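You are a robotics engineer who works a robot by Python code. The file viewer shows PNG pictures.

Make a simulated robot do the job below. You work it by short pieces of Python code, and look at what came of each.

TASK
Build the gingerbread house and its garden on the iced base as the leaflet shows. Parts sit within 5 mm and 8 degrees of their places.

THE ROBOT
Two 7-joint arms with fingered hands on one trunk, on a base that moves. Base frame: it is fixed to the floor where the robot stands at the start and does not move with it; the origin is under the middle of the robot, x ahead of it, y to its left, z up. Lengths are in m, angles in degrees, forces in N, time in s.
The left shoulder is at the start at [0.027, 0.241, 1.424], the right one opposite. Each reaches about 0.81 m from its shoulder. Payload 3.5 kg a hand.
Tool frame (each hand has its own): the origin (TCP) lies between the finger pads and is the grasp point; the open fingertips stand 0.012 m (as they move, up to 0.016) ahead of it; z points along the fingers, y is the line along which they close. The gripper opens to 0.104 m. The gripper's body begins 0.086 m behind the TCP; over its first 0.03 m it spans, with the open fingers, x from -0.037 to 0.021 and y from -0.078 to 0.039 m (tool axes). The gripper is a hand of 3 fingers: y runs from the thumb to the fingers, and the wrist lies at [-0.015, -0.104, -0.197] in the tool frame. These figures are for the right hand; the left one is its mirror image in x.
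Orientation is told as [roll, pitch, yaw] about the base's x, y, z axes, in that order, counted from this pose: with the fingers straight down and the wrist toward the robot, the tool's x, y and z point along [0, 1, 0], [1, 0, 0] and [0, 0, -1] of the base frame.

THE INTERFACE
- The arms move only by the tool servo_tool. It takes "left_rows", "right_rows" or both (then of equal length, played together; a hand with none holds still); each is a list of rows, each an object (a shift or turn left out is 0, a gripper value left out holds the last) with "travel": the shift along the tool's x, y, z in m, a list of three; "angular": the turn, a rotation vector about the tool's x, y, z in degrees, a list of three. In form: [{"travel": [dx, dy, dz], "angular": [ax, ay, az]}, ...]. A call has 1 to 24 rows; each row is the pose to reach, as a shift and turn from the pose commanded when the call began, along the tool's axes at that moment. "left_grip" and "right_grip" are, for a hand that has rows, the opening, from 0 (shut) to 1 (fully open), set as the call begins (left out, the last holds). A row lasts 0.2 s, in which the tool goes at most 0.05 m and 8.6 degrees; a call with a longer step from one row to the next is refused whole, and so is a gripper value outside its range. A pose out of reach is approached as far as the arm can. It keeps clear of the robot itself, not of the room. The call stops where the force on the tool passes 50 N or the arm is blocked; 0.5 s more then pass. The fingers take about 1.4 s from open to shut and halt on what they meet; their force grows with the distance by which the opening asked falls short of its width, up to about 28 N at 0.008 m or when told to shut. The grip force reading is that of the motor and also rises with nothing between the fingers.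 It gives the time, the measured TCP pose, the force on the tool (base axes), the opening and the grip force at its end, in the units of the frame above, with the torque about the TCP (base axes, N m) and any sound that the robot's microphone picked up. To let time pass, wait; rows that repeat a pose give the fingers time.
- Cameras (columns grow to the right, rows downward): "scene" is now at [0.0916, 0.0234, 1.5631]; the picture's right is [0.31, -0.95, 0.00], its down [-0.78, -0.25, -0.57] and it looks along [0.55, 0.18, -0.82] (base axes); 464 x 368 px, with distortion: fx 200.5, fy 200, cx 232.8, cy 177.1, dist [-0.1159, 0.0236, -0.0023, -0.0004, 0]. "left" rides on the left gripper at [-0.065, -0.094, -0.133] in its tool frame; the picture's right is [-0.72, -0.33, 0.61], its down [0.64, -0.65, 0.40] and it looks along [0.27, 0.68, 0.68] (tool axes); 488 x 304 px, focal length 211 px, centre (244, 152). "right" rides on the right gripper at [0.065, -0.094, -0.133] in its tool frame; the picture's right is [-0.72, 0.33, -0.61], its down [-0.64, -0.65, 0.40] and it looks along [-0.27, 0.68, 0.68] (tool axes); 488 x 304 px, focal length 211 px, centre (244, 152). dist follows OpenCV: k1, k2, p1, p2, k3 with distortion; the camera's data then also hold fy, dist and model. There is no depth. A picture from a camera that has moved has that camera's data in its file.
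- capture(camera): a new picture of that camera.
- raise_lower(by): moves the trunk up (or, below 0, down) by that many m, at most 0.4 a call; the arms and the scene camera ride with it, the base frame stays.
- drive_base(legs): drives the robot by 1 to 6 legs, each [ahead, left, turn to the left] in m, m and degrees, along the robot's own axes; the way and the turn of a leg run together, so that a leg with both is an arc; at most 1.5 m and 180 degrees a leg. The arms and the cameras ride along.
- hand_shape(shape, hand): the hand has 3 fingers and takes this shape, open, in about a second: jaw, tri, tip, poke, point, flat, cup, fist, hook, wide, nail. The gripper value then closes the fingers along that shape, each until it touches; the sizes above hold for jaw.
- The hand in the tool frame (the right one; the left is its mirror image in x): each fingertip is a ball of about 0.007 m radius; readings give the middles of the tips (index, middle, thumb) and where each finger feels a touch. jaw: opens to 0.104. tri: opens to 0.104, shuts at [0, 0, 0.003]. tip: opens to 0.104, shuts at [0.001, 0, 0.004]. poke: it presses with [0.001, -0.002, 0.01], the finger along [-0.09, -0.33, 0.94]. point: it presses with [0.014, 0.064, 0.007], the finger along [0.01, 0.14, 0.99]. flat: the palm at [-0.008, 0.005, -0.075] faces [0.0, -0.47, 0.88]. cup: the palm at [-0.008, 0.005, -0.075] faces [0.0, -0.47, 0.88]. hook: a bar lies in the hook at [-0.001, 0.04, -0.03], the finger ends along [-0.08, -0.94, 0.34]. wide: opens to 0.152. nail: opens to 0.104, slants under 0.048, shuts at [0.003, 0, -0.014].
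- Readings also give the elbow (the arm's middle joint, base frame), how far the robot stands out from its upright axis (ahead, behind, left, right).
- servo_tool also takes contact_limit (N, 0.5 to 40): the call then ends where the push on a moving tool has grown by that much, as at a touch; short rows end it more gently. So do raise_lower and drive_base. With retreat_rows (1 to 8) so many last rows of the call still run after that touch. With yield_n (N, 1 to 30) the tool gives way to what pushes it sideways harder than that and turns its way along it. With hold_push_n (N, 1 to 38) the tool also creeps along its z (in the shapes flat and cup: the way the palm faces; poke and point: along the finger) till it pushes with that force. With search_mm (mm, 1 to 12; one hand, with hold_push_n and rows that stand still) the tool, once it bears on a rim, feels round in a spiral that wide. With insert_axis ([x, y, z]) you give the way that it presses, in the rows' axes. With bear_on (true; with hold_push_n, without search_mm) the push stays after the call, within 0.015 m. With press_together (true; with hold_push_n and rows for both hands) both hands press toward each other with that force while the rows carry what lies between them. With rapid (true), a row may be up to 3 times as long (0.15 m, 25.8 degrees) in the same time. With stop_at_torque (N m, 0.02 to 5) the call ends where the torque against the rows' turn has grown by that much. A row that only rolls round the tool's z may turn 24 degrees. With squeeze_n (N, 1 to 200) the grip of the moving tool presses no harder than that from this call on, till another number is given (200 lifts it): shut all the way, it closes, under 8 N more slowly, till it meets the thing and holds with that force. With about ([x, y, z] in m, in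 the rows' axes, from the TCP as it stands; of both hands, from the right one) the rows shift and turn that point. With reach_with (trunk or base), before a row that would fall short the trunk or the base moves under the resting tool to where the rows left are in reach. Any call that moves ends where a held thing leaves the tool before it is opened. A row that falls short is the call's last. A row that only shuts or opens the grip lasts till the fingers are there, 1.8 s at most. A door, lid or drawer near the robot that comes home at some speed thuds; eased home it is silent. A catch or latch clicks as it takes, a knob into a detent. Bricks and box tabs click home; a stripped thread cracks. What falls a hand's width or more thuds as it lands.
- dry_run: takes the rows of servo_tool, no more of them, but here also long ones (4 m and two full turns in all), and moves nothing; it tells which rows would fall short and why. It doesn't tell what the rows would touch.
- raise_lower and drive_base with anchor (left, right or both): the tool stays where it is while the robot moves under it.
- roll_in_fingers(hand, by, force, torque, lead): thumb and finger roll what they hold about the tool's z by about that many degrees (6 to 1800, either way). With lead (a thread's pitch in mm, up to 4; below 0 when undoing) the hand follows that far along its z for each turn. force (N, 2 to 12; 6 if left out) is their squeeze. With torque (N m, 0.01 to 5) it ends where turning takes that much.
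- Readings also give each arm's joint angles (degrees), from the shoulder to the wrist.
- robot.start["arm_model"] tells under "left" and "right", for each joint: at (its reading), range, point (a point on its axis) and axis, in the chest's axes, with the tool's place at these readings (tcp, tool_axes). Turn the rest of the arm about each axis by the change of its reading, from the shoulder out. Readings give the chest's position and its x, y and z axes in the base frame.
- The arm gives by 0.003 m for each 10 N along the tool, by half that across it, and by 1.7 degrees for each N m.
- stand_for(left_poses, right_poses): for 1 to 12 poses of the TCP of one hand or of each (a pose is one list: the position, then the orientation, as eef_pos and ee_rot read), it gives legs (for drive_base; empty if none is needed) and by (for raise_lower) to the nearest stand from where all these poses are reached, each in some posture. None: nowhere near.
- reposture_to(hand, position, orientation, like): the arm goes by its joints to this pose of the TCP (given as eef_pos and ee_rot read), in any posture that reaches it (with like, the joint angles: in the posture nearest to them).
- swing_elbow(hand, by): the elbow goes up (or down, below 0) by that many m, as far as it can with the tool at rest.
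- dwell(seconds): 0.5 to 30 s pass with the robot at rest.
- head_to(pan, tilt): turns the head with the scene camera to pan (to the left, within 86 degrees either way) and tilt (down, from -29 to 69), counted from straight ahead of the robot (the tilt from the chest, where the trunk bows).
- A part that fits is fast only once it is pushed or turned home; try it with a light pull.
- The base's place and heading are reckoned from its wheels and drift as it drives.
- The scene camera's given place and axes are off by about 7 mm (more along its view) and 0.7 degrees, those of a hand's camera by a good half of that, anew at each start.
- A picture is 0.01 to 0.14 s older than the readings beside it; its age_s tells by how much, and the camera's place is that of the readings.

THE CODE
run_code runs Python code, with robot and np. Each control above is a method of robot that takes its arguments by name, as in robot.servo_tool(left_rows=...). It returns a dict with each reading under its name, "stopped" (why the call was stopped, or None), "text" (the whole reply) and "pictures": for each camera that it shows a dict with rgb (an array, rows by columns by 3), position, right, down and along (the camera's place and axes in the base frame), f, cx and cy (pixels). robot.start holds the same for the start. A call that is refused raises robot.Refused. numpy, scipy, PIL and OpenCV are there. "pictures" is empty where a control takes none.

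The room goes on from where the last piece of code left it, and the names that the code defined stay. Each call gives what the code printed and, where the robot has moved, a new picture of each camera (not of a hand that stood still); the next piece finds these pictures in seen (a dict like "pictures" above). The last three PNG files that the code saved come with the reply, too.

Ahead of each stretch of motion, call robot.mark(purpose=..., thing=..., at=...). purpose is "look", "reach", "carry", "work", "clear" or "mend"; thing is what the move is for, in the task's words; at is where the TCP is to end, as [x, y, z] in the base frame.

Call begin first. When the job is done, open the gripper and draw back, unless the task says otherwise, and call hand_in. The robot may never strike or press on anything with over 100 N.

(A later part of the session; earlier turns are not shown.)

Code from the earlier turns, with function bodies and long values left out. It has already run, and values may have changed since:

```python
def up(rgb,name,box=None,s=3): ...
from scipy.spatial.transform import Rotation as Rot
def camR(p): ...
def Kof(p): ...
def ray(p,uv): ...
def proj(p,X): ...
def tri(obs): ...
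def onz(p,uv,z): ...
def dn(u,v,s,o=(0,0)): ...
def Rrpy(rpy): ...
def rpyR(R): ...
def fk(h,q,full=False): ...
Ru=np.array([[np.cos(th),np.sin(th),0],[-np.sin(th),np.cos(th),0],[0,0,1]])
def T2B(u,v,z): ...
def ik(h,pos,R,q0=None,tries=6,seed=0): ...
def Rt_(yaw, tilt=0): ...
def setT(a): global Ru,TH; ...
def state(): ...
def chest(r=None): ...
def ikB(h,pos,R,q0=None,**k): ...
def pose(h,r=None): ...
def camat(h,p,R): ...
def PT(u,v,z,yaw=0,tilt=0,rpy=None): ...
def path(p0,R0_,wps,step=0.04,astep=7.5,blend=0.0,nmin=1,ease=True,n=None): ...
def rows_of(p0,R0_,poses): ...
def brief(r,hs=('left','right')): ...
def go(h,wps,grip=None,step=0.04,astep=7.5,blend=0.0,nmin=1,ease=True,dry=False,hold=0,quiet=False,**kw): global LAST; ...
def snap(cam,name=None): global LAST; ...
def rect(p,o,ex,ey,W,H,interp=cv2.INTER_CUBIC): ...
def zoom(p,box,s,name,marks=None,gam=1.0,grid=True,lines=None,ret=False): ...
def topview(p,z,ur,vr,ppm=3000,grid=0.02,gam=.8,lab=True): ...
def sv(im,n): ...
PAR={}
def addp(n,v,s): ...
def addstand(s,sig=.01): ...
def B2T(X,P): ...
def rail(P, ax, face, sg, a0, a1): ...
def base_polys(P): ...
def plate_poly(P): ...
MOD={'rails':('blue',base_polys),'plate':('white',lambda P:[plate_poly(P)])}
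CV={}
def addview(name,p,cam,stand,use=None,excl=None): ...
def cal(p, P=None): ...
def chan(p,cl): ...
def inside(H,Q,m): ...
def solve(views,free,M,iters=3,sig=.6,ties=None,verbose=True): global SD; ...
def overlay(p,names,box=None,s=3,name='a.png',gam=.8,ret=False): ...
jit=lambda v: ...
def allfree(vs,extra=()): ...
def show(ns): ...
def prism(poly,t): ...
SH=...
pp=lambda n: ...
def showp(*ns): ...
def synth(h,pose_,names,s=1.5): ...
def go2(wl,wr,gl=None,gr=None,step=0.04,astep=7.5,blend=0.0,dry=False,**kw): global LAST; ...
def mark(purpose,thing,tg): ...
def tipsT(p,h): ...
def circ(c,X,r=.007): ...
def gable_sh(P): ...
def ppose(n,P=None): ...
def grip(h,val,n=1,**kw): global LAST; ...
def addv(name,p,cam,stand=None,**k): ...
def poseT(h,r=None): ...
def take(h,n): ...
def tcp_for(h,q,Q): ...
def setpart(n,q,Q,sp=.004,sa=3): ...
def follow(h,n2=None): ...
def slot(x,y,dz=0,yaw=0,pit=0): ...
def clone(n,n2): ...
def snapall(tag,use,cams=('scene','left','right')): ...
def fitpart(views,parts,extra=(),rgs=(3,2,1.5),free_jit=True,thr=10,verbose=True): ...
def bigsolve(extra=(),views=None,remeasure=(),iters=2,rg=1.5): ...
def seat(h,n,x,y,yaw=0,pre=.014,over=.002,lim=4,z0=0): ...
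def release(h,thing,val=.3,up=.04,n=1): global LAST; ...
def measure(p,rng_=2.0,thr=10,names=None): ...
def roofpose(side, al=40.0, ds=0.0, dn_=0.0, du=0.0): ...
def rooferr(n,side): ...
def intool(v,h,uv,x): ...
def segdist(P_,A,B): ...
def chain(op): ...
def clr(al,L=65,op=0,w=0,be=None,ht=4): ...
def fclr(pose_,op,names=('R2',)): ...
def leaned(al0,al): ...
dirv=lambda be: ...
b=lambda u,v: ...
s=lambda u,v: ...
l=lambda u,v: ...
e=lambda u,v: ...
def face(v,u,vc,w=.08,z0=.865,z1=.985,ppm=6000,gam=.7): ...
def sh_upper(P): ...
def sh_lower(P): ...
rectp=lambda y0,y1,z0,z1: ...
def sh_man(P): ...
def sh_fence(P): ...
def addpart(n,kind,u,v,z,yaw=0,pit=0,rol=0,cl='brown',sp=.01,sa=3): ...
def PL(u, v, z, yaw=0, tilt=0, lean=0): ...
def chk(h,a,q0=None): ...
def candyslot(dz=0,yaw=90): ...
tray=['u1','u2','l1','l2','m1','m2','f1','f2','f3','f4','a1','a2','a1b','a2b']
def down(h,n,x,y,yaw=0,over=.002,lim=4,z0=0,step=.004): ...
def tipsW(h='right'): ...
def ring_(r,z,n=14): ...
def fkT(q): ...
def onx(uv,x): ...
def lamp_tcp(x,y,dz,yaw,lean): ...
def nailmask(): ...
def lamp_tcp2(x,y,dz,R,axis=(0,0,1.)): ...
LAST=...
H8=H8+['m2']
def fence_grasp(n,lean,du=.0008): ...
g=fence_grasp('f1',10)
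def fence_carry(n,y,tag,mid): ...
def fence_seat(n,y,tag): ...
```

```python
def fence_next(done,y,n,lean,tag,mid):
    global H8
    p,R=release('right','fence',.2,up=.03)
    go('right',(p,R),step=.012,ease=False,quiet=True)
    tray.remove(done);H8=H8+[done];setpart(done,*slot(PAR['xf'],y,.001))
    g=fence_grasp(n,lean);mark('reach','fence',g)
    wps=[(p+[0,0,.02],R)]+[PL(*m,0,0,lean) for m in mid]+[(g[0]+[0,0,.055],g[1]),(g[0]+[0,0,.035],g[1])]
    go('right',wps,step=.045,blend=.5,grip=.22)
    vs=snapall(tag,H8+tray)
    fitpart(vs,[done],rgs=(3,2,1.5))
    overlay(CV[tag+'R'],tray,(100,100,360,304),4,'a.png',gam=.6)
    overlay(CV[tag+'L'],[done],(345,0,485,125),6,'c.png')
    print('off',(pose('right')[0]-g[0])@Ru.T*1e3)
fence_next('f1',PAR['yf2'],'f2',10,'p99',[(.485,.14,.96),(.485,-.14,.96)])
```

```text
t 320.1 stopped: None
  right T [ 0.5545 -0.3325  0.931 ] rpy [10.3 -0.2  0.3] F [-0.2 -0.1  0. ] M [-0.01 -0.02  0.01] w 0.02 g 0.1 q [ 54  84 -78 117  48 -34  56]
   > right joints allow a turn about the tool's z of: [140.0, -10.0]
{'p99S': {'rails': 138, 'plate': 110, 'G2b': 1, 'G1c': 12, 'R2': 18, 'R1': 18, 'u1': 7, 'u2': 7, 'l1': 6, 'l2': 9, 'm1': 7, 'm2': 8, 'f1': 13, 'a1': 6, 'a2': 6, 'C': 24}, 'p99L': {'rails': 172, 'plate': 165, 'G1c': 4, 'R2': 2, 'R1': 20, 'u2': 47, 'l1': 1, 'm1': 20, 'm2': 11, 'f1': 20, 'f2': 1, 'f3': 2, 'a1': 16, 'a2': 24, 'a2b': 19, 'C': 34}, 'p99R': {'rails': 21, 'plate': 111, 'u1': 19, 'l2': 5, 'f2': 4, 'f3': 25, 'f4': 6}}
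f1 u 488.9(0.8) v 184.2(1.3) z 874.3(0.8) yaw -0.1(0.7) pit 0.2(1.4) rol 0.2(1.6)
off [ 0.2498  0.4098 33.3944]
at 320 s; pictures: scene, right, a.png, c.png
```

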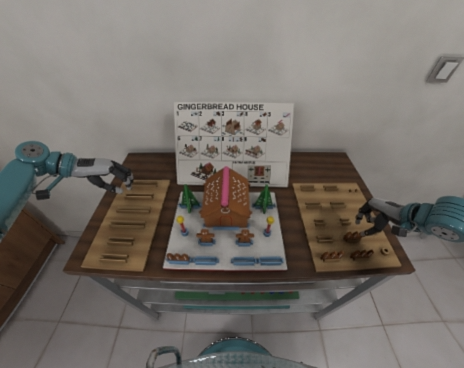

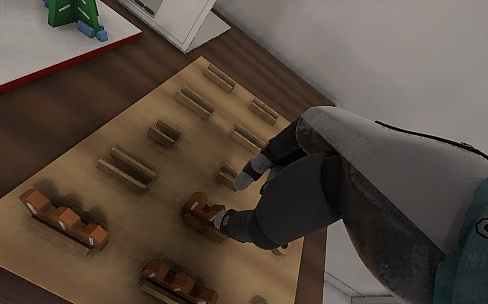

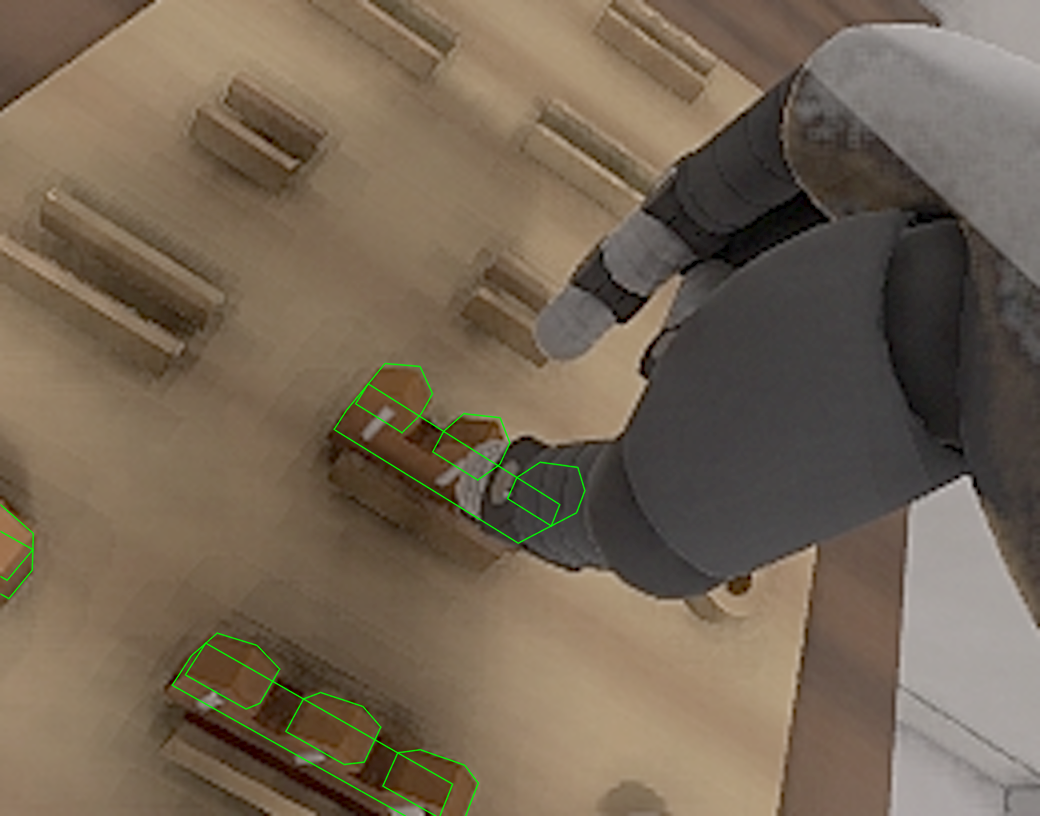

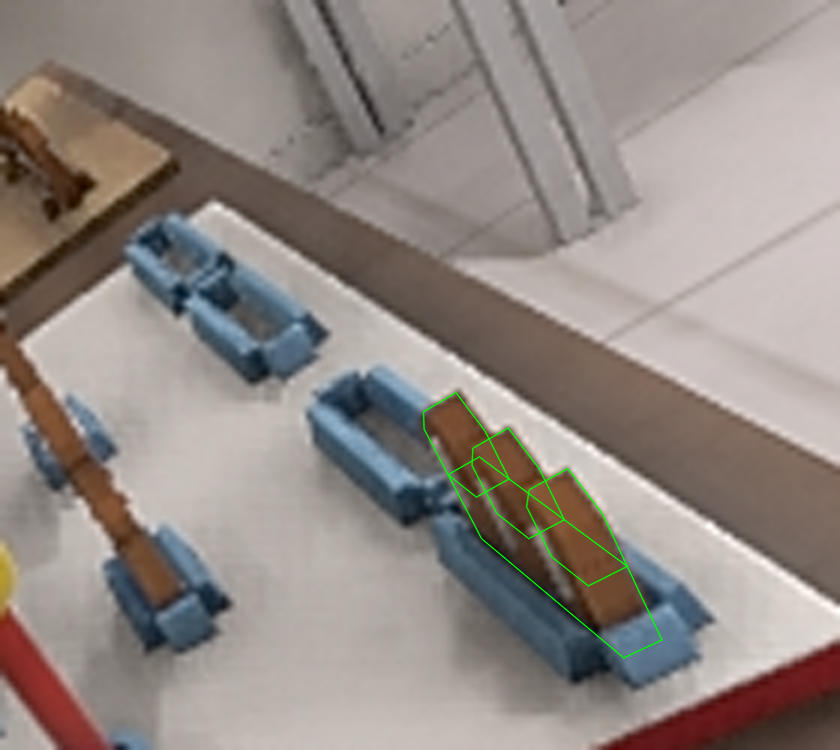

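```python
def fence_pick(n,lean):
    g=fence_grasp(n,lean);mark('reach','fence',g)
    go('right',g,step=.014)
    er=(pose('right')[0]-g[0])@Ru.T*1e3;print('off',er)
    return not LAST['stopped'] and np.abs(er).max()<3.2
if fence_pick('f2',10):
    fence_carry('f2',PAR['yf1'],'p100',[(.488,-.14,.96),(.487,.09,.958)])
```

```text
t 321.2 stopped: None
  right T [ 0.5541 -0.3333  0.8972] rpy [ 9.6 -0.1 -0.4] F [ 0.1 -0.3  0. ] M [ 0.01 -0.02  0.02] w 0.02 g 0.0 q [ 51  81 -79 113  40 -31  62]
   > right joints allow a turn about the tool's z of: [140.0, -10.0]
off [-0.1975 -0.3964 -0.4056]
t 322.8 stopped: None
  right T [ 0.5541 -0.3332  0.8974] rpy [ 9.6 -0.1 -0.4] F [ 0.  -1.  -0.4] M [ 0.   -0.03 -0.02] w 0.0039 g 6.4 q [ 51  81 -79 113  40 -31  62]
   > left_mean force: [-0.15, -0.02, -0.26]
   > right_mean force: [-0.16, -0.16, 0.32]
   > right_touch: [[0.0008, 0.004, 0.0038], -, [-0.0005, -0.0032, 0.0035]]
   > right joints allow a turn about the tool's z of: [140.0, -10.0]
  tips [[0.0013, 0.0073, 0.0044], [-0.0081, -0.0034, -0.0539], [0.0, -0.0092, 0.0029]]
in hand [-0.0028 -0.0004  0.0265]
t 327.3 stopped: None
  right T [0.4875 0.1089 0.923 ] rpy [ 9.6  0.7 -0.4] F [-0.3  0.4  0. ] M [-0.01  0.01 -0.01] w 0.0028 g 6.1 q [ 57   6 -89 111  16 -97 100]
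   > right_touch: [[0.001, 0.0035, 0.0044], -, [0.0002, -0.0037, 0.003]]
   > right joints allow a turn about the tool's z of: [80.0, -90.0]
[[0.0013, 0.0073, 0.0044], [-0.0077, -0.0028, -0.058], [0.0, -0.0092, 0.0029]]
{'p100S': {'rails': 31, 'plate': 60, 'G2b': 1, 'G1c': 10, 'R2': 18, 'R1': 18, 'u1': 7, 'u2': 7, 'l1': 6, 'l2': 8, 'm1': 1, 'm2': 6, 'f1': 10, 'a1': 6, 'a2': 6, 'C': 24}, 'p100L': {'rails': 145, 'plate': 145, 'G1c': 3, 'R2': 1, 'R1': 21, 'u2': 47, 'l1': 2, 'm1': 20, 'm2': 10, 'f1': 17, 'f2': 14, 'a1': 16, 'a2': 24, 'a2b': 19, 'C': 34}, 'p100R': {'rails': 305, 'plate': 186, 'G2b': 10, 'G1c': 15, 'R1': 22, 'u2': 27, 'l1': 28, 'm1': 13, 'f1': 20, 'f2': 19, 'a2': 27, 'a2b': 20, 'C': 30}}
f2 u 484.5(0.4) v 112.1(0.5) z 895.4(0.7) yaw 1.0(1.1) pit 2.1(1.3) rol -0.1(1.3)
[0.4887 0.1104 0.8728]
at 327 s; pictures: scene, right, a.png, c.png
```

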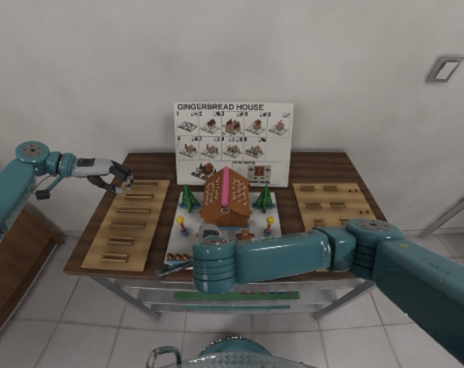

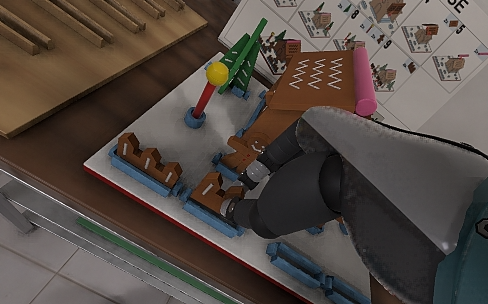

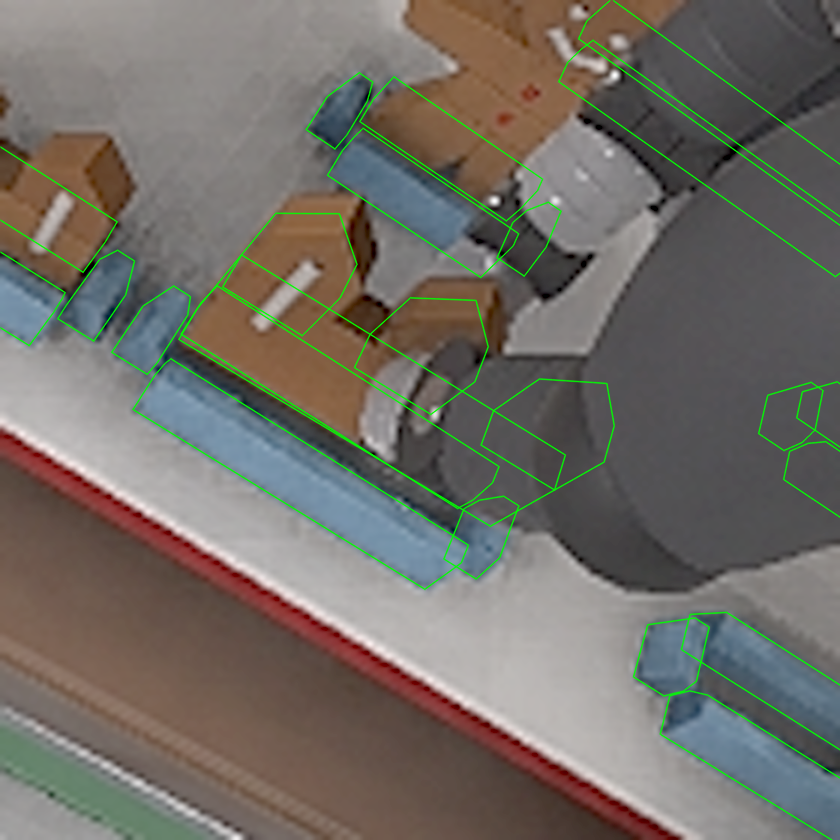

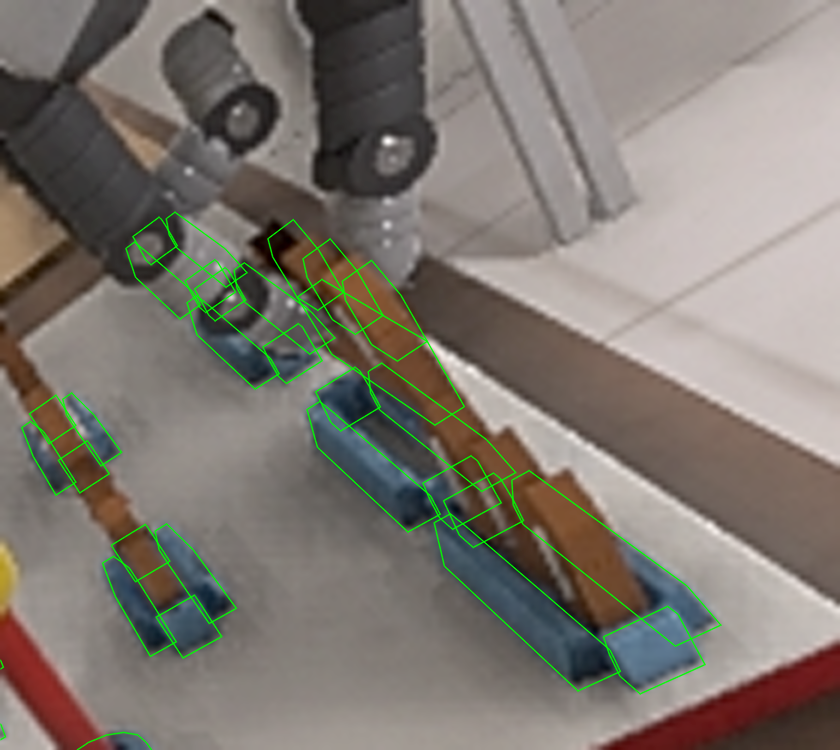

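```python
q,Q=ppose('f2');setpart('f2',q+[0,-.0005,.001],Rot.from_euler('ZY',[1,6.5],degrees=True).as_matrix())
fitpart(['p100L','p100R'],['f2'],rgs=(2,1.5,1.5))
overlay(CV['p100R'],['f2'],(170,150,280,250),8,'a.png',gam=.6)
overlay(CV['p100L'],['f2'],(375,25,435,85),14,'c.png')
```

```text
{'p100L': {'rails': 144, 'plate': 146, 'G1c': 3, 'R2': 1, 'R1': 21, 'u2': 47, 'l1': 2, 'm1': 20, 'm2': 10, 'f1': 18, 'f2': 13, 'a1': 16, 'a2': 24, 'a2b': 19, 'C': 34}, 'p100R': {'rails': 304, 'plate': 186, 'G2b': 10, 'G1c': 15, 'R1': 22, 'u2': 27, 'l1': 28, 'm1': 13, 'f1': 22, 'f2': 23, 'a2': 27, 'a2b': 20, 'C': 30}}
f2 u 484.4(0.4) v 112.2(0.5) z 896.1(0.7) yaw 2.9(1.0) pit 7.6(1.3) rol 1.2(1.3)
at 327 s; pictures: a.png, c.png
```

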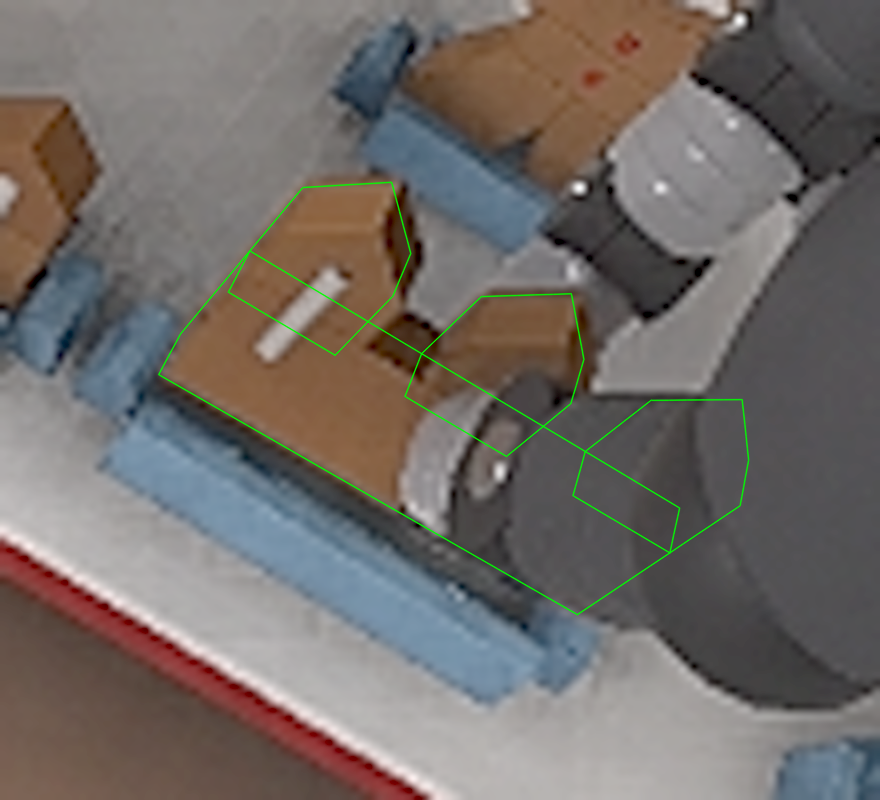

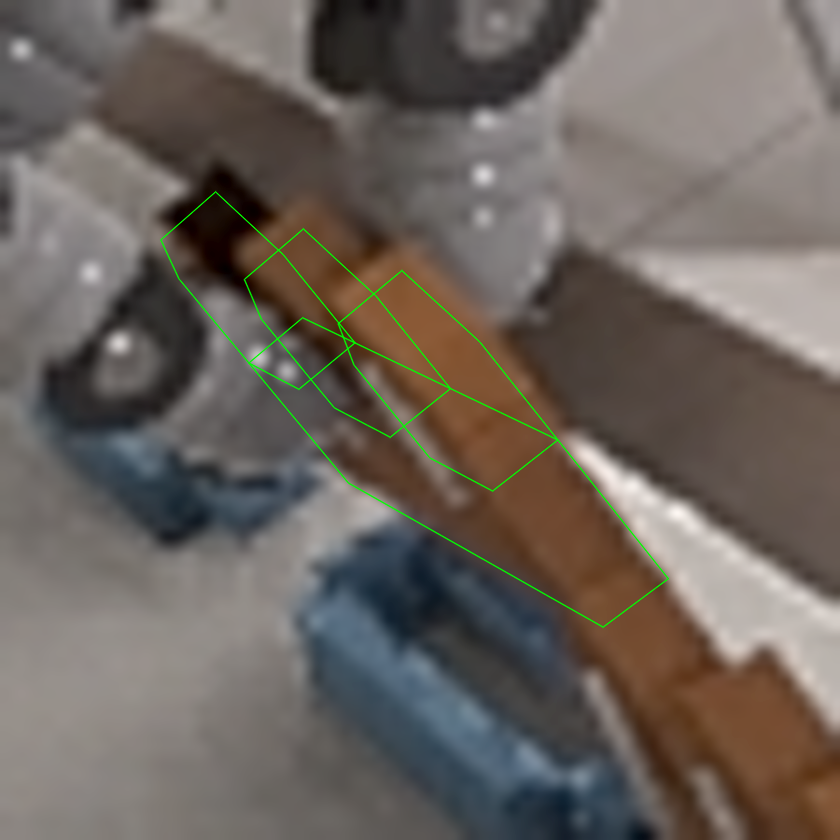

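```python
def multifit(views,n,starts,sp=.003,sa=3):
    q0,Q0=ppose(n);res=[]
    for d,e_ in starts:
        setpart(n,q0+np.array(d)*1e-3,Q0@Rot.from_euler('ZYX',e_,degrees=True).as_matrix(),sp=sp,sa=sa)
        fitpart(views,[n],rgs=(2,1.5,1.5),free_jit=False,verbose=False)
        sc=0;cnt=0
        for v in views:
            m=measure(CV[v],1.5,10,names=[n]).get(n)
            if m is None: continue
            V=np.vstack(MOD[n][1](PAR));X=V[m[:,0].astype(int)]*(1-m[:,2:3])+V[m[:,1].astype(int)]*m[:,2:3]
            r=((proj(cal(CV[v]),X).reshape(-1,2)-m[:,3:5])*m[:,5:7]).sum(1);sc+=np.exp(-(r/.6)**2).sum();cnt+=len(r)
        res.append((sc,cnt,ppose(n)));print(round(sc,1),cnt,end=' ');showp(n)
    b_=max(res,key=lambda a:a[0]);setpart(n,*b_[2],sp=sp,sa=sa);print('best',end=' ');showp(n)
multifit(['p100L','p100R'],'f2',[((0,-1.5,2.5),(0,-2,0)),((0,-2,2),(0,0,-1)),((1,-1.5,2),(0,-3,-1)),((0,-1,3),(0,0,0))])
overlay(CV['p100R'],['f2'],(170,150,280,250),8,'a.png',gam=.6)
overlay(CV['p100L'],['f2'],(375,25,435,85),14,'c.png')
```

```text
27.8 39 f2 u 484.5(0.4) v 112.2(0.5) z 896.1(0.7) yaw 2.8(1.1) pit 4.8(1.1) rol 1.1(1.3)
23.2 40 f2 u 484.3(0.4) v 112.3(0.5) z 896.6(0.7) yaw 3.5(1.0) pit 7.9(1.2) rol 2.1(1.1)
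26.1 35 f2 u 485.2(0.5) v 112.4(0.5) z 898.5(0.7) yaw 3.0(1.2) pit 4.5(1.1) rol 1.5(1.1)
21.6 41 f2 u 484.2(0.4) v 112.4(0.5) z 897.2(0.7) yaw 4.0(1.0) pit 7.6(1.1) rol 2.1(1.1)
best f2 u 484.5(0.4) v 112.2(0.5) z 896.1(0.7) yaw 2.8(1.0) pit 4.8(1.1) rol 1.1(1.1)
at 327 s; pictures: a.png, c.png
```

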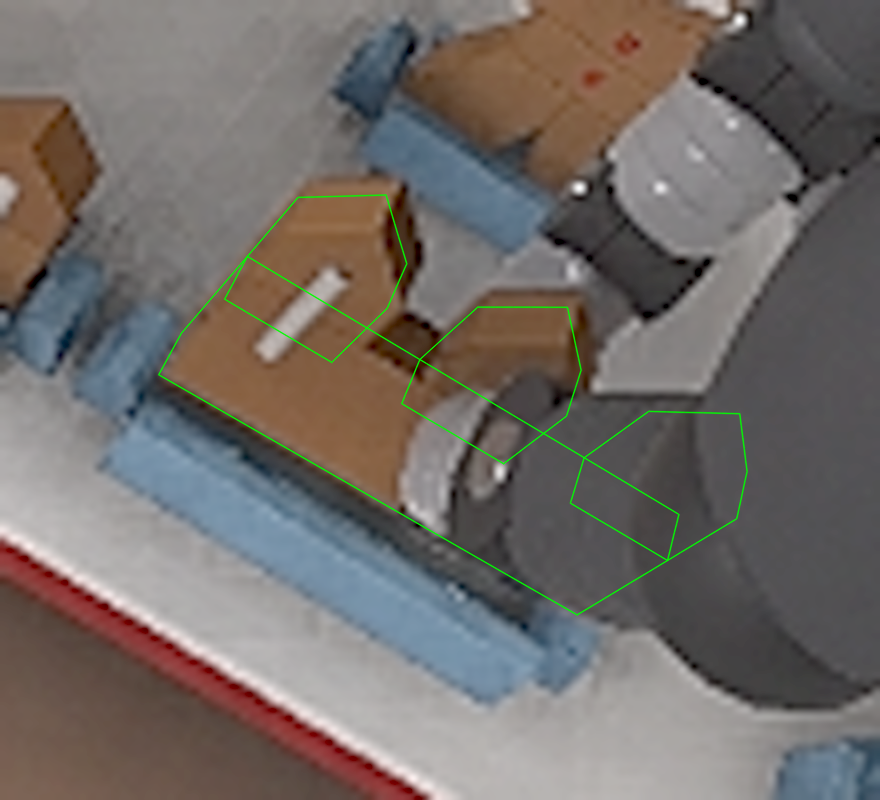

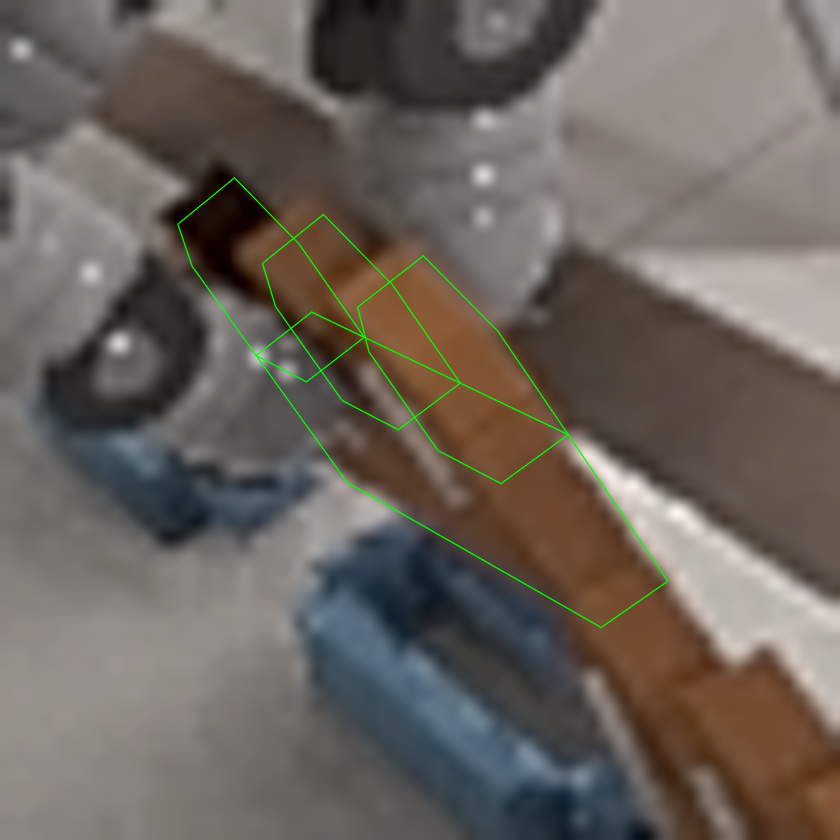

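```python
_shf=SH['fence']
def shf2(P):
    out=[]
    for V in _shf(P):
        V=np.array(V).copy();V[np.abs(V[:,2])<1e-6,2]=-.0025;out.append(V)
    return out
SH['fence']=shf2
print(np.vstack(MOD['f3'][1](PAR))[:,2].min())
q,Q=ppose('f2');setpart('f2',q+Q[:,2]*.0025,Q,sp=.003,sa=3)
setpart('f1',*slot(PAR['xf'],PAR['yf2'],.0025))
fitpart(['p100L','p100R'],['f2'],rgs=(2,1.5,1.5))
overlay(CV['p100R'],['f2'],(170,150,280,250),8,'b.png',gam=.6)
def fence_seat(n,y,tag):
    take('right',n)
    go('right',tcp_for('right',*slot(PAR['xf'],y,.0195,0)),step=.006,ease=False,nmin=2)
    follow('right');q,Q=ppose(n);setpart(n,q,Q,sp=.003,sa=1.5)
    vs=snapall(tag,H8+tray,cams=('left','right'))
    fitpart(vs,[n],rgs=(3,2,1.5))
    er=(ppose(n)[0]-slot(PAR['xf'],y)[0])*1e3;print('err',er)
    if np.abs(er[:2]).max()>2.6: 
        overlay(CV[tag+'R'],[n,'rails'],(160,140,300,280),6,'a.png',gam=.6);return
    take('right',n)
    go('right',[tcp_for('right',*slot(PAR['xf'],y,.0155,0)),tcp_for('right',*slot(PAR['xf'],y,.0005,0))],step=.004,ease=False,contact_limit=2.5)
    follow('right');print('part - slot (mm)',(ppose(n)[0]-slot(PAR['xf'],y,.0025)[0])*1e3)
    vs=snapall(tag+'b',H8+tray,cams=('left','right'))
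    fitpart(vs,[n],rgs=(3,2,1.5))
    overlay(CV[tag+'bR'],[n],(160,140,300,280),6,'a.png',gam=.6)
    zoom(CV[tag+'bL'],(345,0,485,125),6,'c.png')
if abs(np.degrees(PAR['f2.pit'])-5)<2.5: fence_seat('f2',PAR['yf1'],'p101')
```

```text
0.8684812375159563
{'p100L': {'rails': 138, 'plate': 144, 'G1c': 3, 'R2': 1, 'R1': 21, 'u2': 47, 'l1': 2, 'm1': 20, 'm2': 10, 'f1': 18, 'f2': 18, 'a1': 16, 'a2': 24, 'a2b': 19, 'C': 34}, 'p100R': {'rails': 304, 'plate': 186, 'G2b': 10, 'G1c': 15, 'R1': 22, 'u2': 27, 'l1': 28, 'm1': 13, 'f1': 27, 'f2': 25, 'a2': 27, 'a2b': 20, 'C': 30}}
f2 u 484.7(0.3) v 112.3(0.4) z 898.6(0.6) yaw 2.8(1.0) pit 5.4(0.8) rol 1.2(1.0)
in hand [-0.0008 -0.0025  0.0246]
t 328.1 stopped: None
  right T [0.4895 0.1066 0.919 ] rpy [ 8.8 -4.6 -3.6] F [0.5 0.6 0.3] M [ 0.01 -0.04  0.  ] w 0.0028 g 5.8 q [  56    4  -93  110    9 -101  103]
   > right_touch: [[0.0001, 0.004, 0.0037], -, [0.0007, -0.0028, 0.0037]]
   > right joints allow a turn about the tool's z of: [70.0, -190.0]
{'p101L': {'rails': 125, 'plate': 149, 'G1c': 3, 'R1': 21, 'u2': 47, 'l1': 2, 'm1': 20, 'm2': 8, 'f1': 19, 'f2': 15, 'f4': 4, 'a1': 16, 'a2': 24, 'a2b': 19, 'C': 34}, 'p101R': {'rails': 336, 'plate': 189, 'G2b': 9, 'G1c': 9, 'R1': 21, 'u2': 29, 'l1': 25, 'm1': 12, 'f1': 41, 'f2': 24, 'a2': 28, 'a2b': 22, 'C': 31}}
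f2 u 489.2(0.4) v 110.1(0.4) z 893.4(0.6) yaw -0.5(1.0) pit 0.1(0.8) rol -0.0(0.9)
err [ 0.5135 -0.3423 20.6325]
in hand [-0.0004 -0.0026  0.0257]
t 330.1 stopped: stopped in row 6 (right hand): the force on the tool changed by as much as was asked; the commanded pose now lies on the row's line, as far along as the tool got
  right T [0.4884 0.1077 0.9008] rpy [ 8.8 -4.5 -3.6] F [-0.2 -0.2  1.8] M [ 0.03 -0.01  0.02] w 0.0021 g 5.9 q [ 54   5 -94 108   7 -98 104]
   > right_touch: [[0.0008, 0.0034, 0.0038], -, [-0.0001, -0.0038, 0.0043]]
   > right joints allow a turn about the tool's z of: [30.0, -190.0]
   > stopped in row 6 (right hand): the force on the tool changed by as much as was asked; the commanded pose now lies on the row's line, as far along as the tool got
part - slot (mm) [-0.6462  0.8251 -0.0664]
{'p101bL': {'rails': 130, 'plate': 149, 'G1c': 3, 'R2': 1, 'R1': 21, 'u2': 47, 'l1': 2, 'm1': 20, 'm2': 6, 'f1': 15, 'f2': 8, 'f3': 1, 'f4': 4, 'a1': 16, 'a2': 24, 'a2b': 19, 'C': 34}, 'p101bR': {'rails': 315, 'plate': 182, 'G2b': 9, 'G1c': 8, 'R2': 6, 'R1': 19, 'u2': 32, 'l1': 31, 'm1': 12, 'f1': 35, 'f2': 11, 'a2': 34, 'a2b': 20, 'C': 32}}
f2 u 488.0(1.5) v 109.9(0.7) z 875.9(0.9) yaw -0.0(1.3) pit 0.3(2.4) rol 0.0(1.4)
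at 330 s; pictures: scene, right, b.png, a.png, c.png
```

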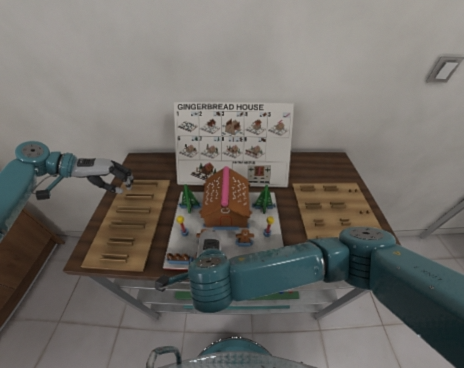

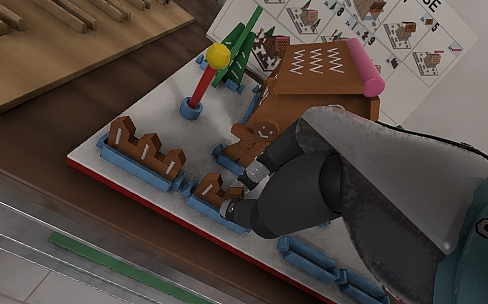

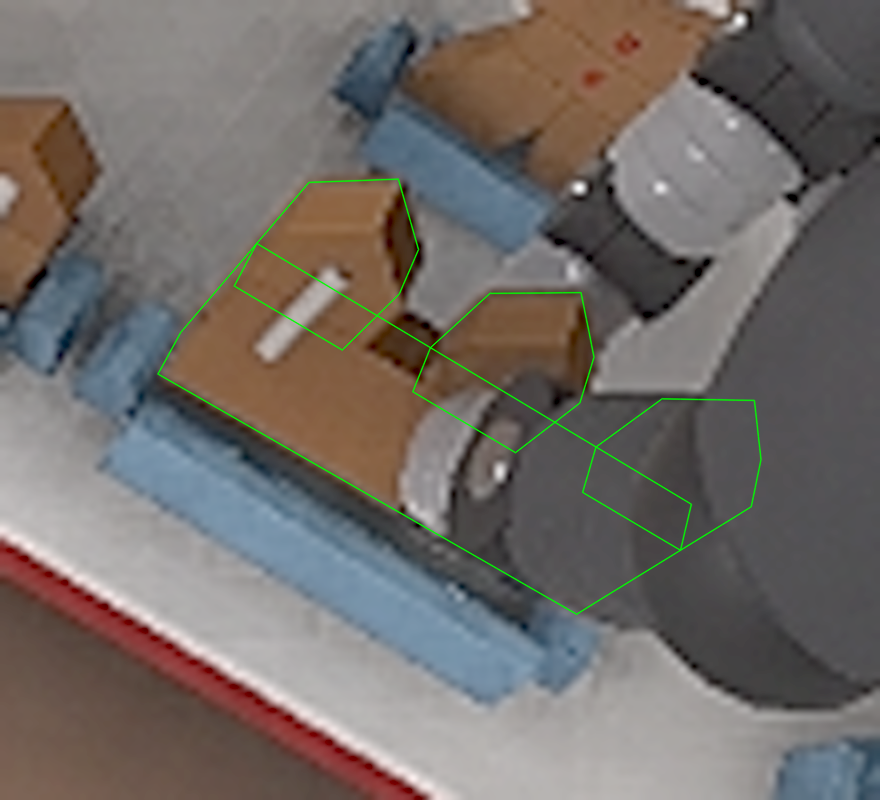

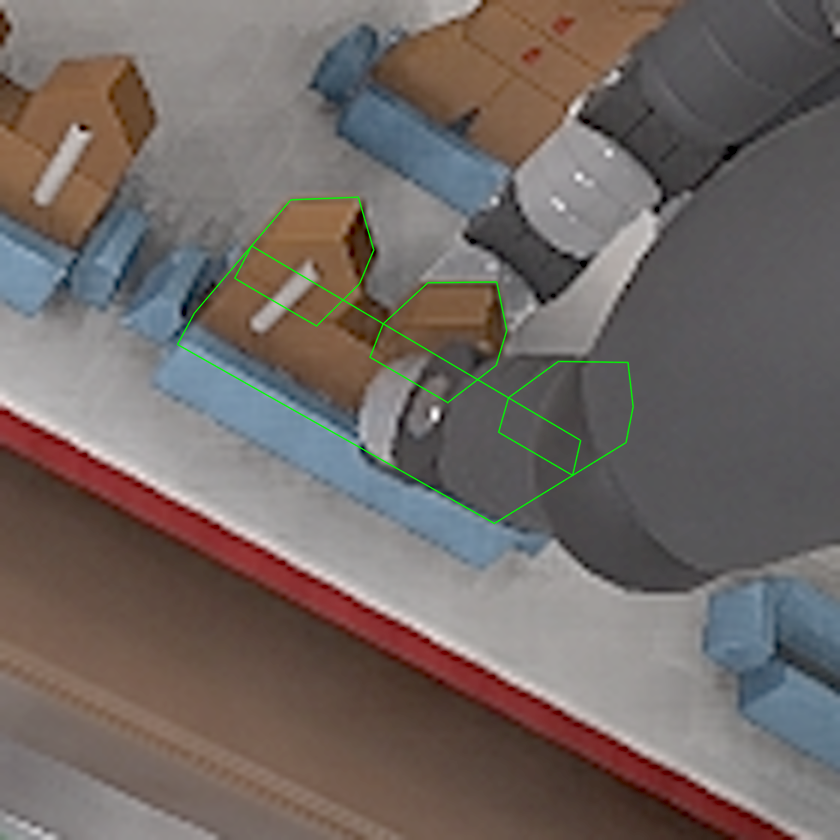

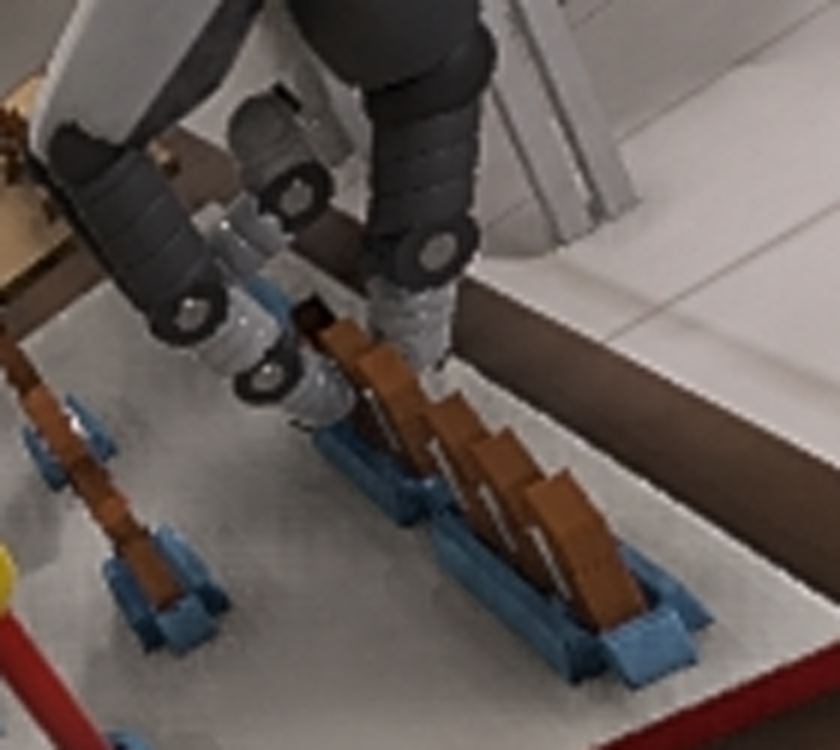

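```python
def fence_grasp(n,lean,du=.0008,tilt=-4,yaw=-2):
    q,Q=ppose(n);pc=q+Q[:,2]*.0235;R=Ru@PL(0,0,0,yaw,tilt,lean)[1];p=pc-R@[.0006,0,.0035]+[du,0,0]
    return Ru.T@p,Ru.T@R
p,R=pose('right');g3=fence_grasp('f3',10);g4=fence_grasp('f4',10)
up_=lambda g,h:(g[0]+[0,0,h],g[1])
at_=lambda y,h:(Ru.T@(slot(PAR['xf'],y)[0]+[0,0,h]),g3[1])
go('right',[(p+[0,0,.05],R),up_(g3,.055),g3,up_(g3,.055),at_(-PAR['yf1'],.08),at_(-PAR['yf1'],.028)],dry=True,step=.04)
go('right',[(p+[0,0,.05],R),up_(g4,.055),g4,up_(g4,.055),at_(-PAR['yf2'],.08),at_(-PAR['yf2'],.028)],dry=True,step=.05)
```

```text
22 every row is in reach
right fingertips at the last pose, as now bent (base frame): [[0.474, 0.148, 0.897], [0.464, 0.125, 0.956], [0.458, 0.142, 0.897]]
20 every row is in reach
right fingertips at the last pose, as now bent (base frame): [[0.495, 0.076, 0.897], [0.485, 0.053, 0.956], [0.478, 0.071, 0.897]]
at 330 s; pictures: scene
```

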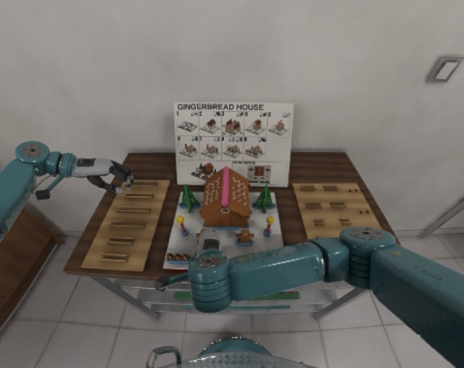

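```python
def fence_next(done,y,n,lean,tag,mid):
    global H8
    p,R=release('right','fence',.2,up=.03)
    go('right',(p,R),step=.012,ease=False,quiet=True)
    tray.remove(done);H8=H8+[done];setpart(done,*slot(PAR['xf'],y,.0025))
    g=fence_grasp(n,lean);mark('reach','fence',g)
    wps=[(p+[0,0,.015],R)]+[(Ru.T@np.array(m),g[1]) for m in mid]+[(g[0]+[0,0,.05],g[1]),(g[0]+[0,0,.035],g[1])]
    go('right',wps,step=.045,blend=.5,grip=.22)
    vs=snapall(tag,H8+tray)
    fitpart(vs,[done],rgs=(3,2,1.5))
    overlay(CV[tag+'R'],tray,(100,100,360,304),4,'a.png',gam=.6)
    overlay(CV[tag+'L'],[done],(345,0,485,125),6,'c.png')
    print('off',(pose('right')[0]-g[0])@Ru.T*1e3)
fence_next('f2',PAR['yf1'],'f3',10,'p102',[(.484,.03,.95)])
```

```text
t 335.3 stopped: None
  right T [ 0.495  -0.2433  0.9319] rpy [10.2 -4.2 -2.5] F [-0.2 -0.5  0.3] M [ 0.03 -0.02 -0.02] w 0.0203 g 0.1 q [ 54  81 -87 138  13 -51  91]
   > right joints allow a turn about the tool's z of: [100.0, -30.0]
{'p102S': {'rails': 115, 'plate': 108, 'G2b': 1, 'G1c': 12, 'R2': 18, 'R1': 18, 'u1': 7, 'u2': 7, 'l1': 6, 'l2': 9, 'm1': 7, 'm2': 7, 'f1': 12, 'f2': 15, 'f4': 3, 'a1': 6, 'a2': 6, 'C': 24}, 'p102L': {'rails': 149, 'plate': 165, 'G1c': 3, 'R2': 2, 'R1': 21, 'u2': 47, 'l1': 2, 'm1': 20, 'm2': 11, 'f1': 16, 'f2': 16, 'f4': 4, 'a1': 16, 'a2': 24, 'a2b': 19, 'C': 34}, 'p102R': {'rails': 185, 'plate': 118, 'G2b': 8, 'G1c': 10, 'u1': 9, 'l2': 36, 'm2': 10, 'f3': 2, 'f4': 2, 'a1': 35, 'a1b': 23}}
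f2 u 489.0(1.1) v 109.1(1.3) z 874.9(0.8) yaw -0.0(0.9) pit -0.6(1.9) rol 0.3(1.8)
off [ 2.2279 -0.632  34.0473]
at 335 s; pictures: scene, right, a.png, c.png
```

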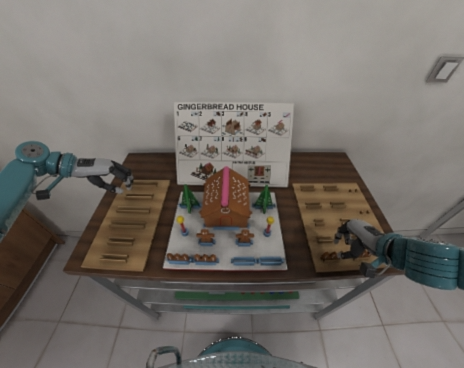

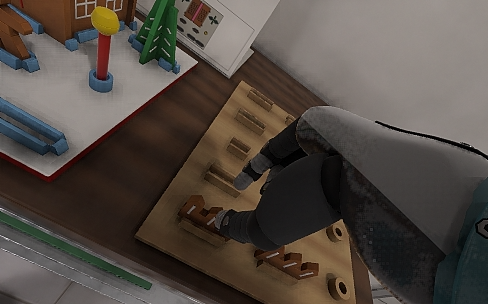

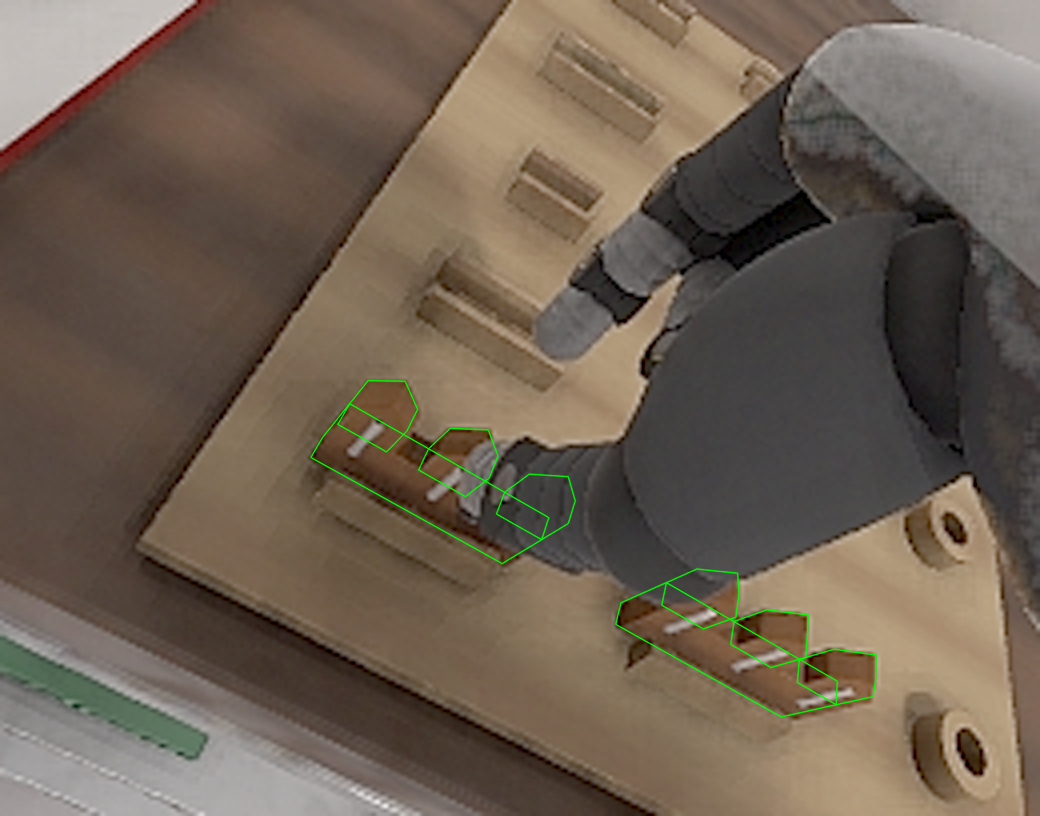

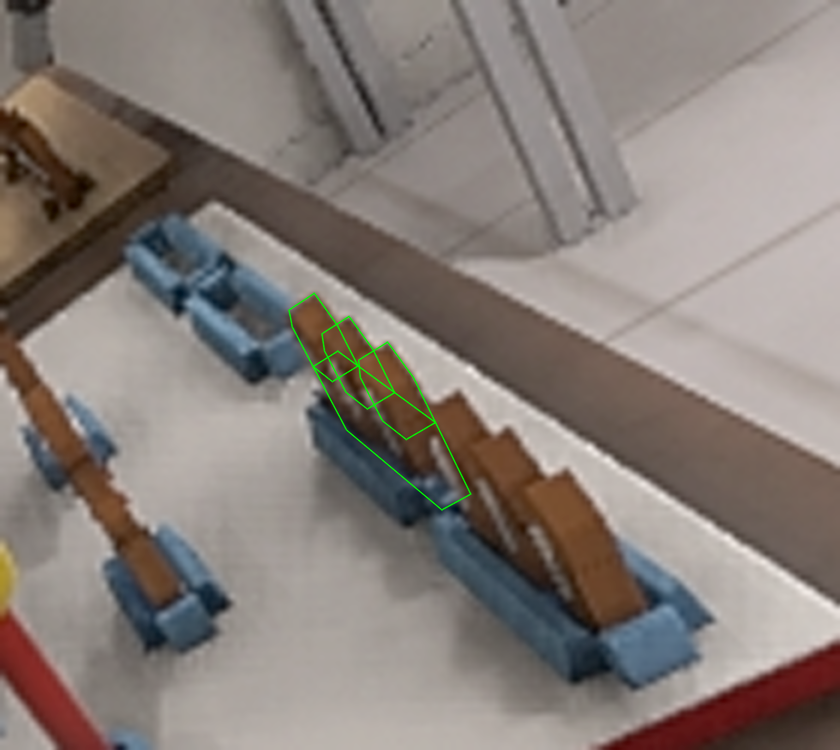

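```python
def fence_carry(n,y,tag,mid,lift=.04):
    grip('right',0,squeeze_n=6)
    take('right',n)
    p,R=pose('right')
    mark('carry','fence',tcp_for('right',*slot(PAR['xf'],y,.0025,0)))
    go('right',(p+[0,0,.016],R),step=.008,ease=False,quiet=True)
    if LAST['stopped']: brief(LAST,('right',));return
    hov=tcp_for('right',*slot(PAR['xf'],y,.026,0))
    wps=[(p+[0,0,lift],R)]+[(Ru.T@np.array(m),R) for m in mid]+[(hov[0]+[0,0,.014],hov[1]),hov]
    go('right',wps,step=.033,blend=.5)
    print(LAST['right_fingertips'])
    follow('right')
    vs=snapall(tag,H8+tray)
    fitpart(vs,[n],rgs=(3,2,1.5));print(slot(PAR['xf'],y)[0])
    overlay(CV[tag+'R'],[n,'rails'],(160,140,300,280),6,'a.png',gam=.6)
    overlay(CV[tag+'L'],[n,'rails'],(345,0,435,80),9,'c.png')
if fence_pick('f3',10):
    fence_carry('f3',-PAR['yf1'],'p103',[])
```

```text
t 336.8 stopped: None
  right T [ 0.4916 -0.2423  0.898 ] rpy [10.  -3.7 -2.6] F [0.1 0.1 0.7] M [-0.01  0.    0.01] w 0.0203 g 0.1 q [ 49  78 -89 133   6 -50  94]
   > right joints allow a turn about the tool's z of: [100.0, -30.0]
off [-1.128   0.3621  0.1473]
t 338.4 stopped: None
  right T [ 0.4919 -0.2424  0.8982] rpy [10.  -3.7 -2.6] F [ 0.3  0.4 -0.8] M [ 0.02  0.02 -0.02] w 0.0007 g 5.8 q [ 49  78 -89 133   6 -50  94]
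   > left_mean force: [0.09, -0.02, 0.13]
   > right_mean force: [0.01, -0.01, 0.03]
   > right_touch: [[0.0003, 0.001, 0.0037], -, [-0.0001, -0.005, 0.0024]]
   > right joints allow a turn about the tool's z of: [100.0, -30.0]
  tips [[0.0014, 0.0066, 0.0056], [-0.0097, -0.004, -0.0523], [0.0008, -0.0101, 0.0029]]
in hand [-0.0038 -0.0012  0.0269]
t 341.8 stopped: None
  right T [0.4881 0.006  0.9244] rpy [10.  -3.1 -2.7] F [ 0.1 -0.  -0.3] M [ 0.02 -0.01 -0.02] w 0.0008 g 6.4 q [ 56  26 -91 128  10 -96 101]
   > right_touch: [[0.0013, 0.0007, 0.0039], -, [0.0002, -0.0046, 0.0026]]
   > right joints allow a turn about the tool's z of: [60.0, -100.0]
[[0.0014, 0.0066, 0.0056], [-0.0091, -0.0033, -0.0578], [0.0008, -0.0101, 0.0029]]
{'p103S': {'rails': 67, 'plate': 85, 'G2b': 1, 'G1c': 12, 'R2': 18, 'R1': 18, 'u1': 7, 'u2': 7, 'l1': 6, 'l2': 9, 'm1': 6, 'm2': 3, 'f1': 13, 'f2': 13, 'f3': 9, 'a1': 6, 'a2': 6, 'C': 24}, 'p103L': {'rails': 141, 'plate': 159, 'G1c': 3, 'R2': 1, 'R1': 21, 'u2': 47, 'l1': 2, 'm1': 20, 'm2': 11, 'f1': 16, 'f2': 16, 'f3': 11, 'a1': 15, 'a2': 24, 'a2b': 19, 'C': 34}, 'p103R': {'rails': 350, 'plate': 206, 'G2b': 3, 'G1c': 15, 'R2': 35, 'R1': 33, 'u1': 9, 'u2': 6, 'l1': 17, 'm1': 35, 'm2': 11, 'f1': 24, 'f2': 22, 'f3': 23, 'a2': 36, 'a2b': 14, 'C': 38}}
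f3 u 485.8(0.5) v 7.3(0.4) z 900.1(0.7) yaw 1.2(1.5) pit 0.4(0.9) rol 1.0(1.0)
[0.488  0.0061 0.8728]
at 342 s; pictures: scene, right, a.png, c.png
```

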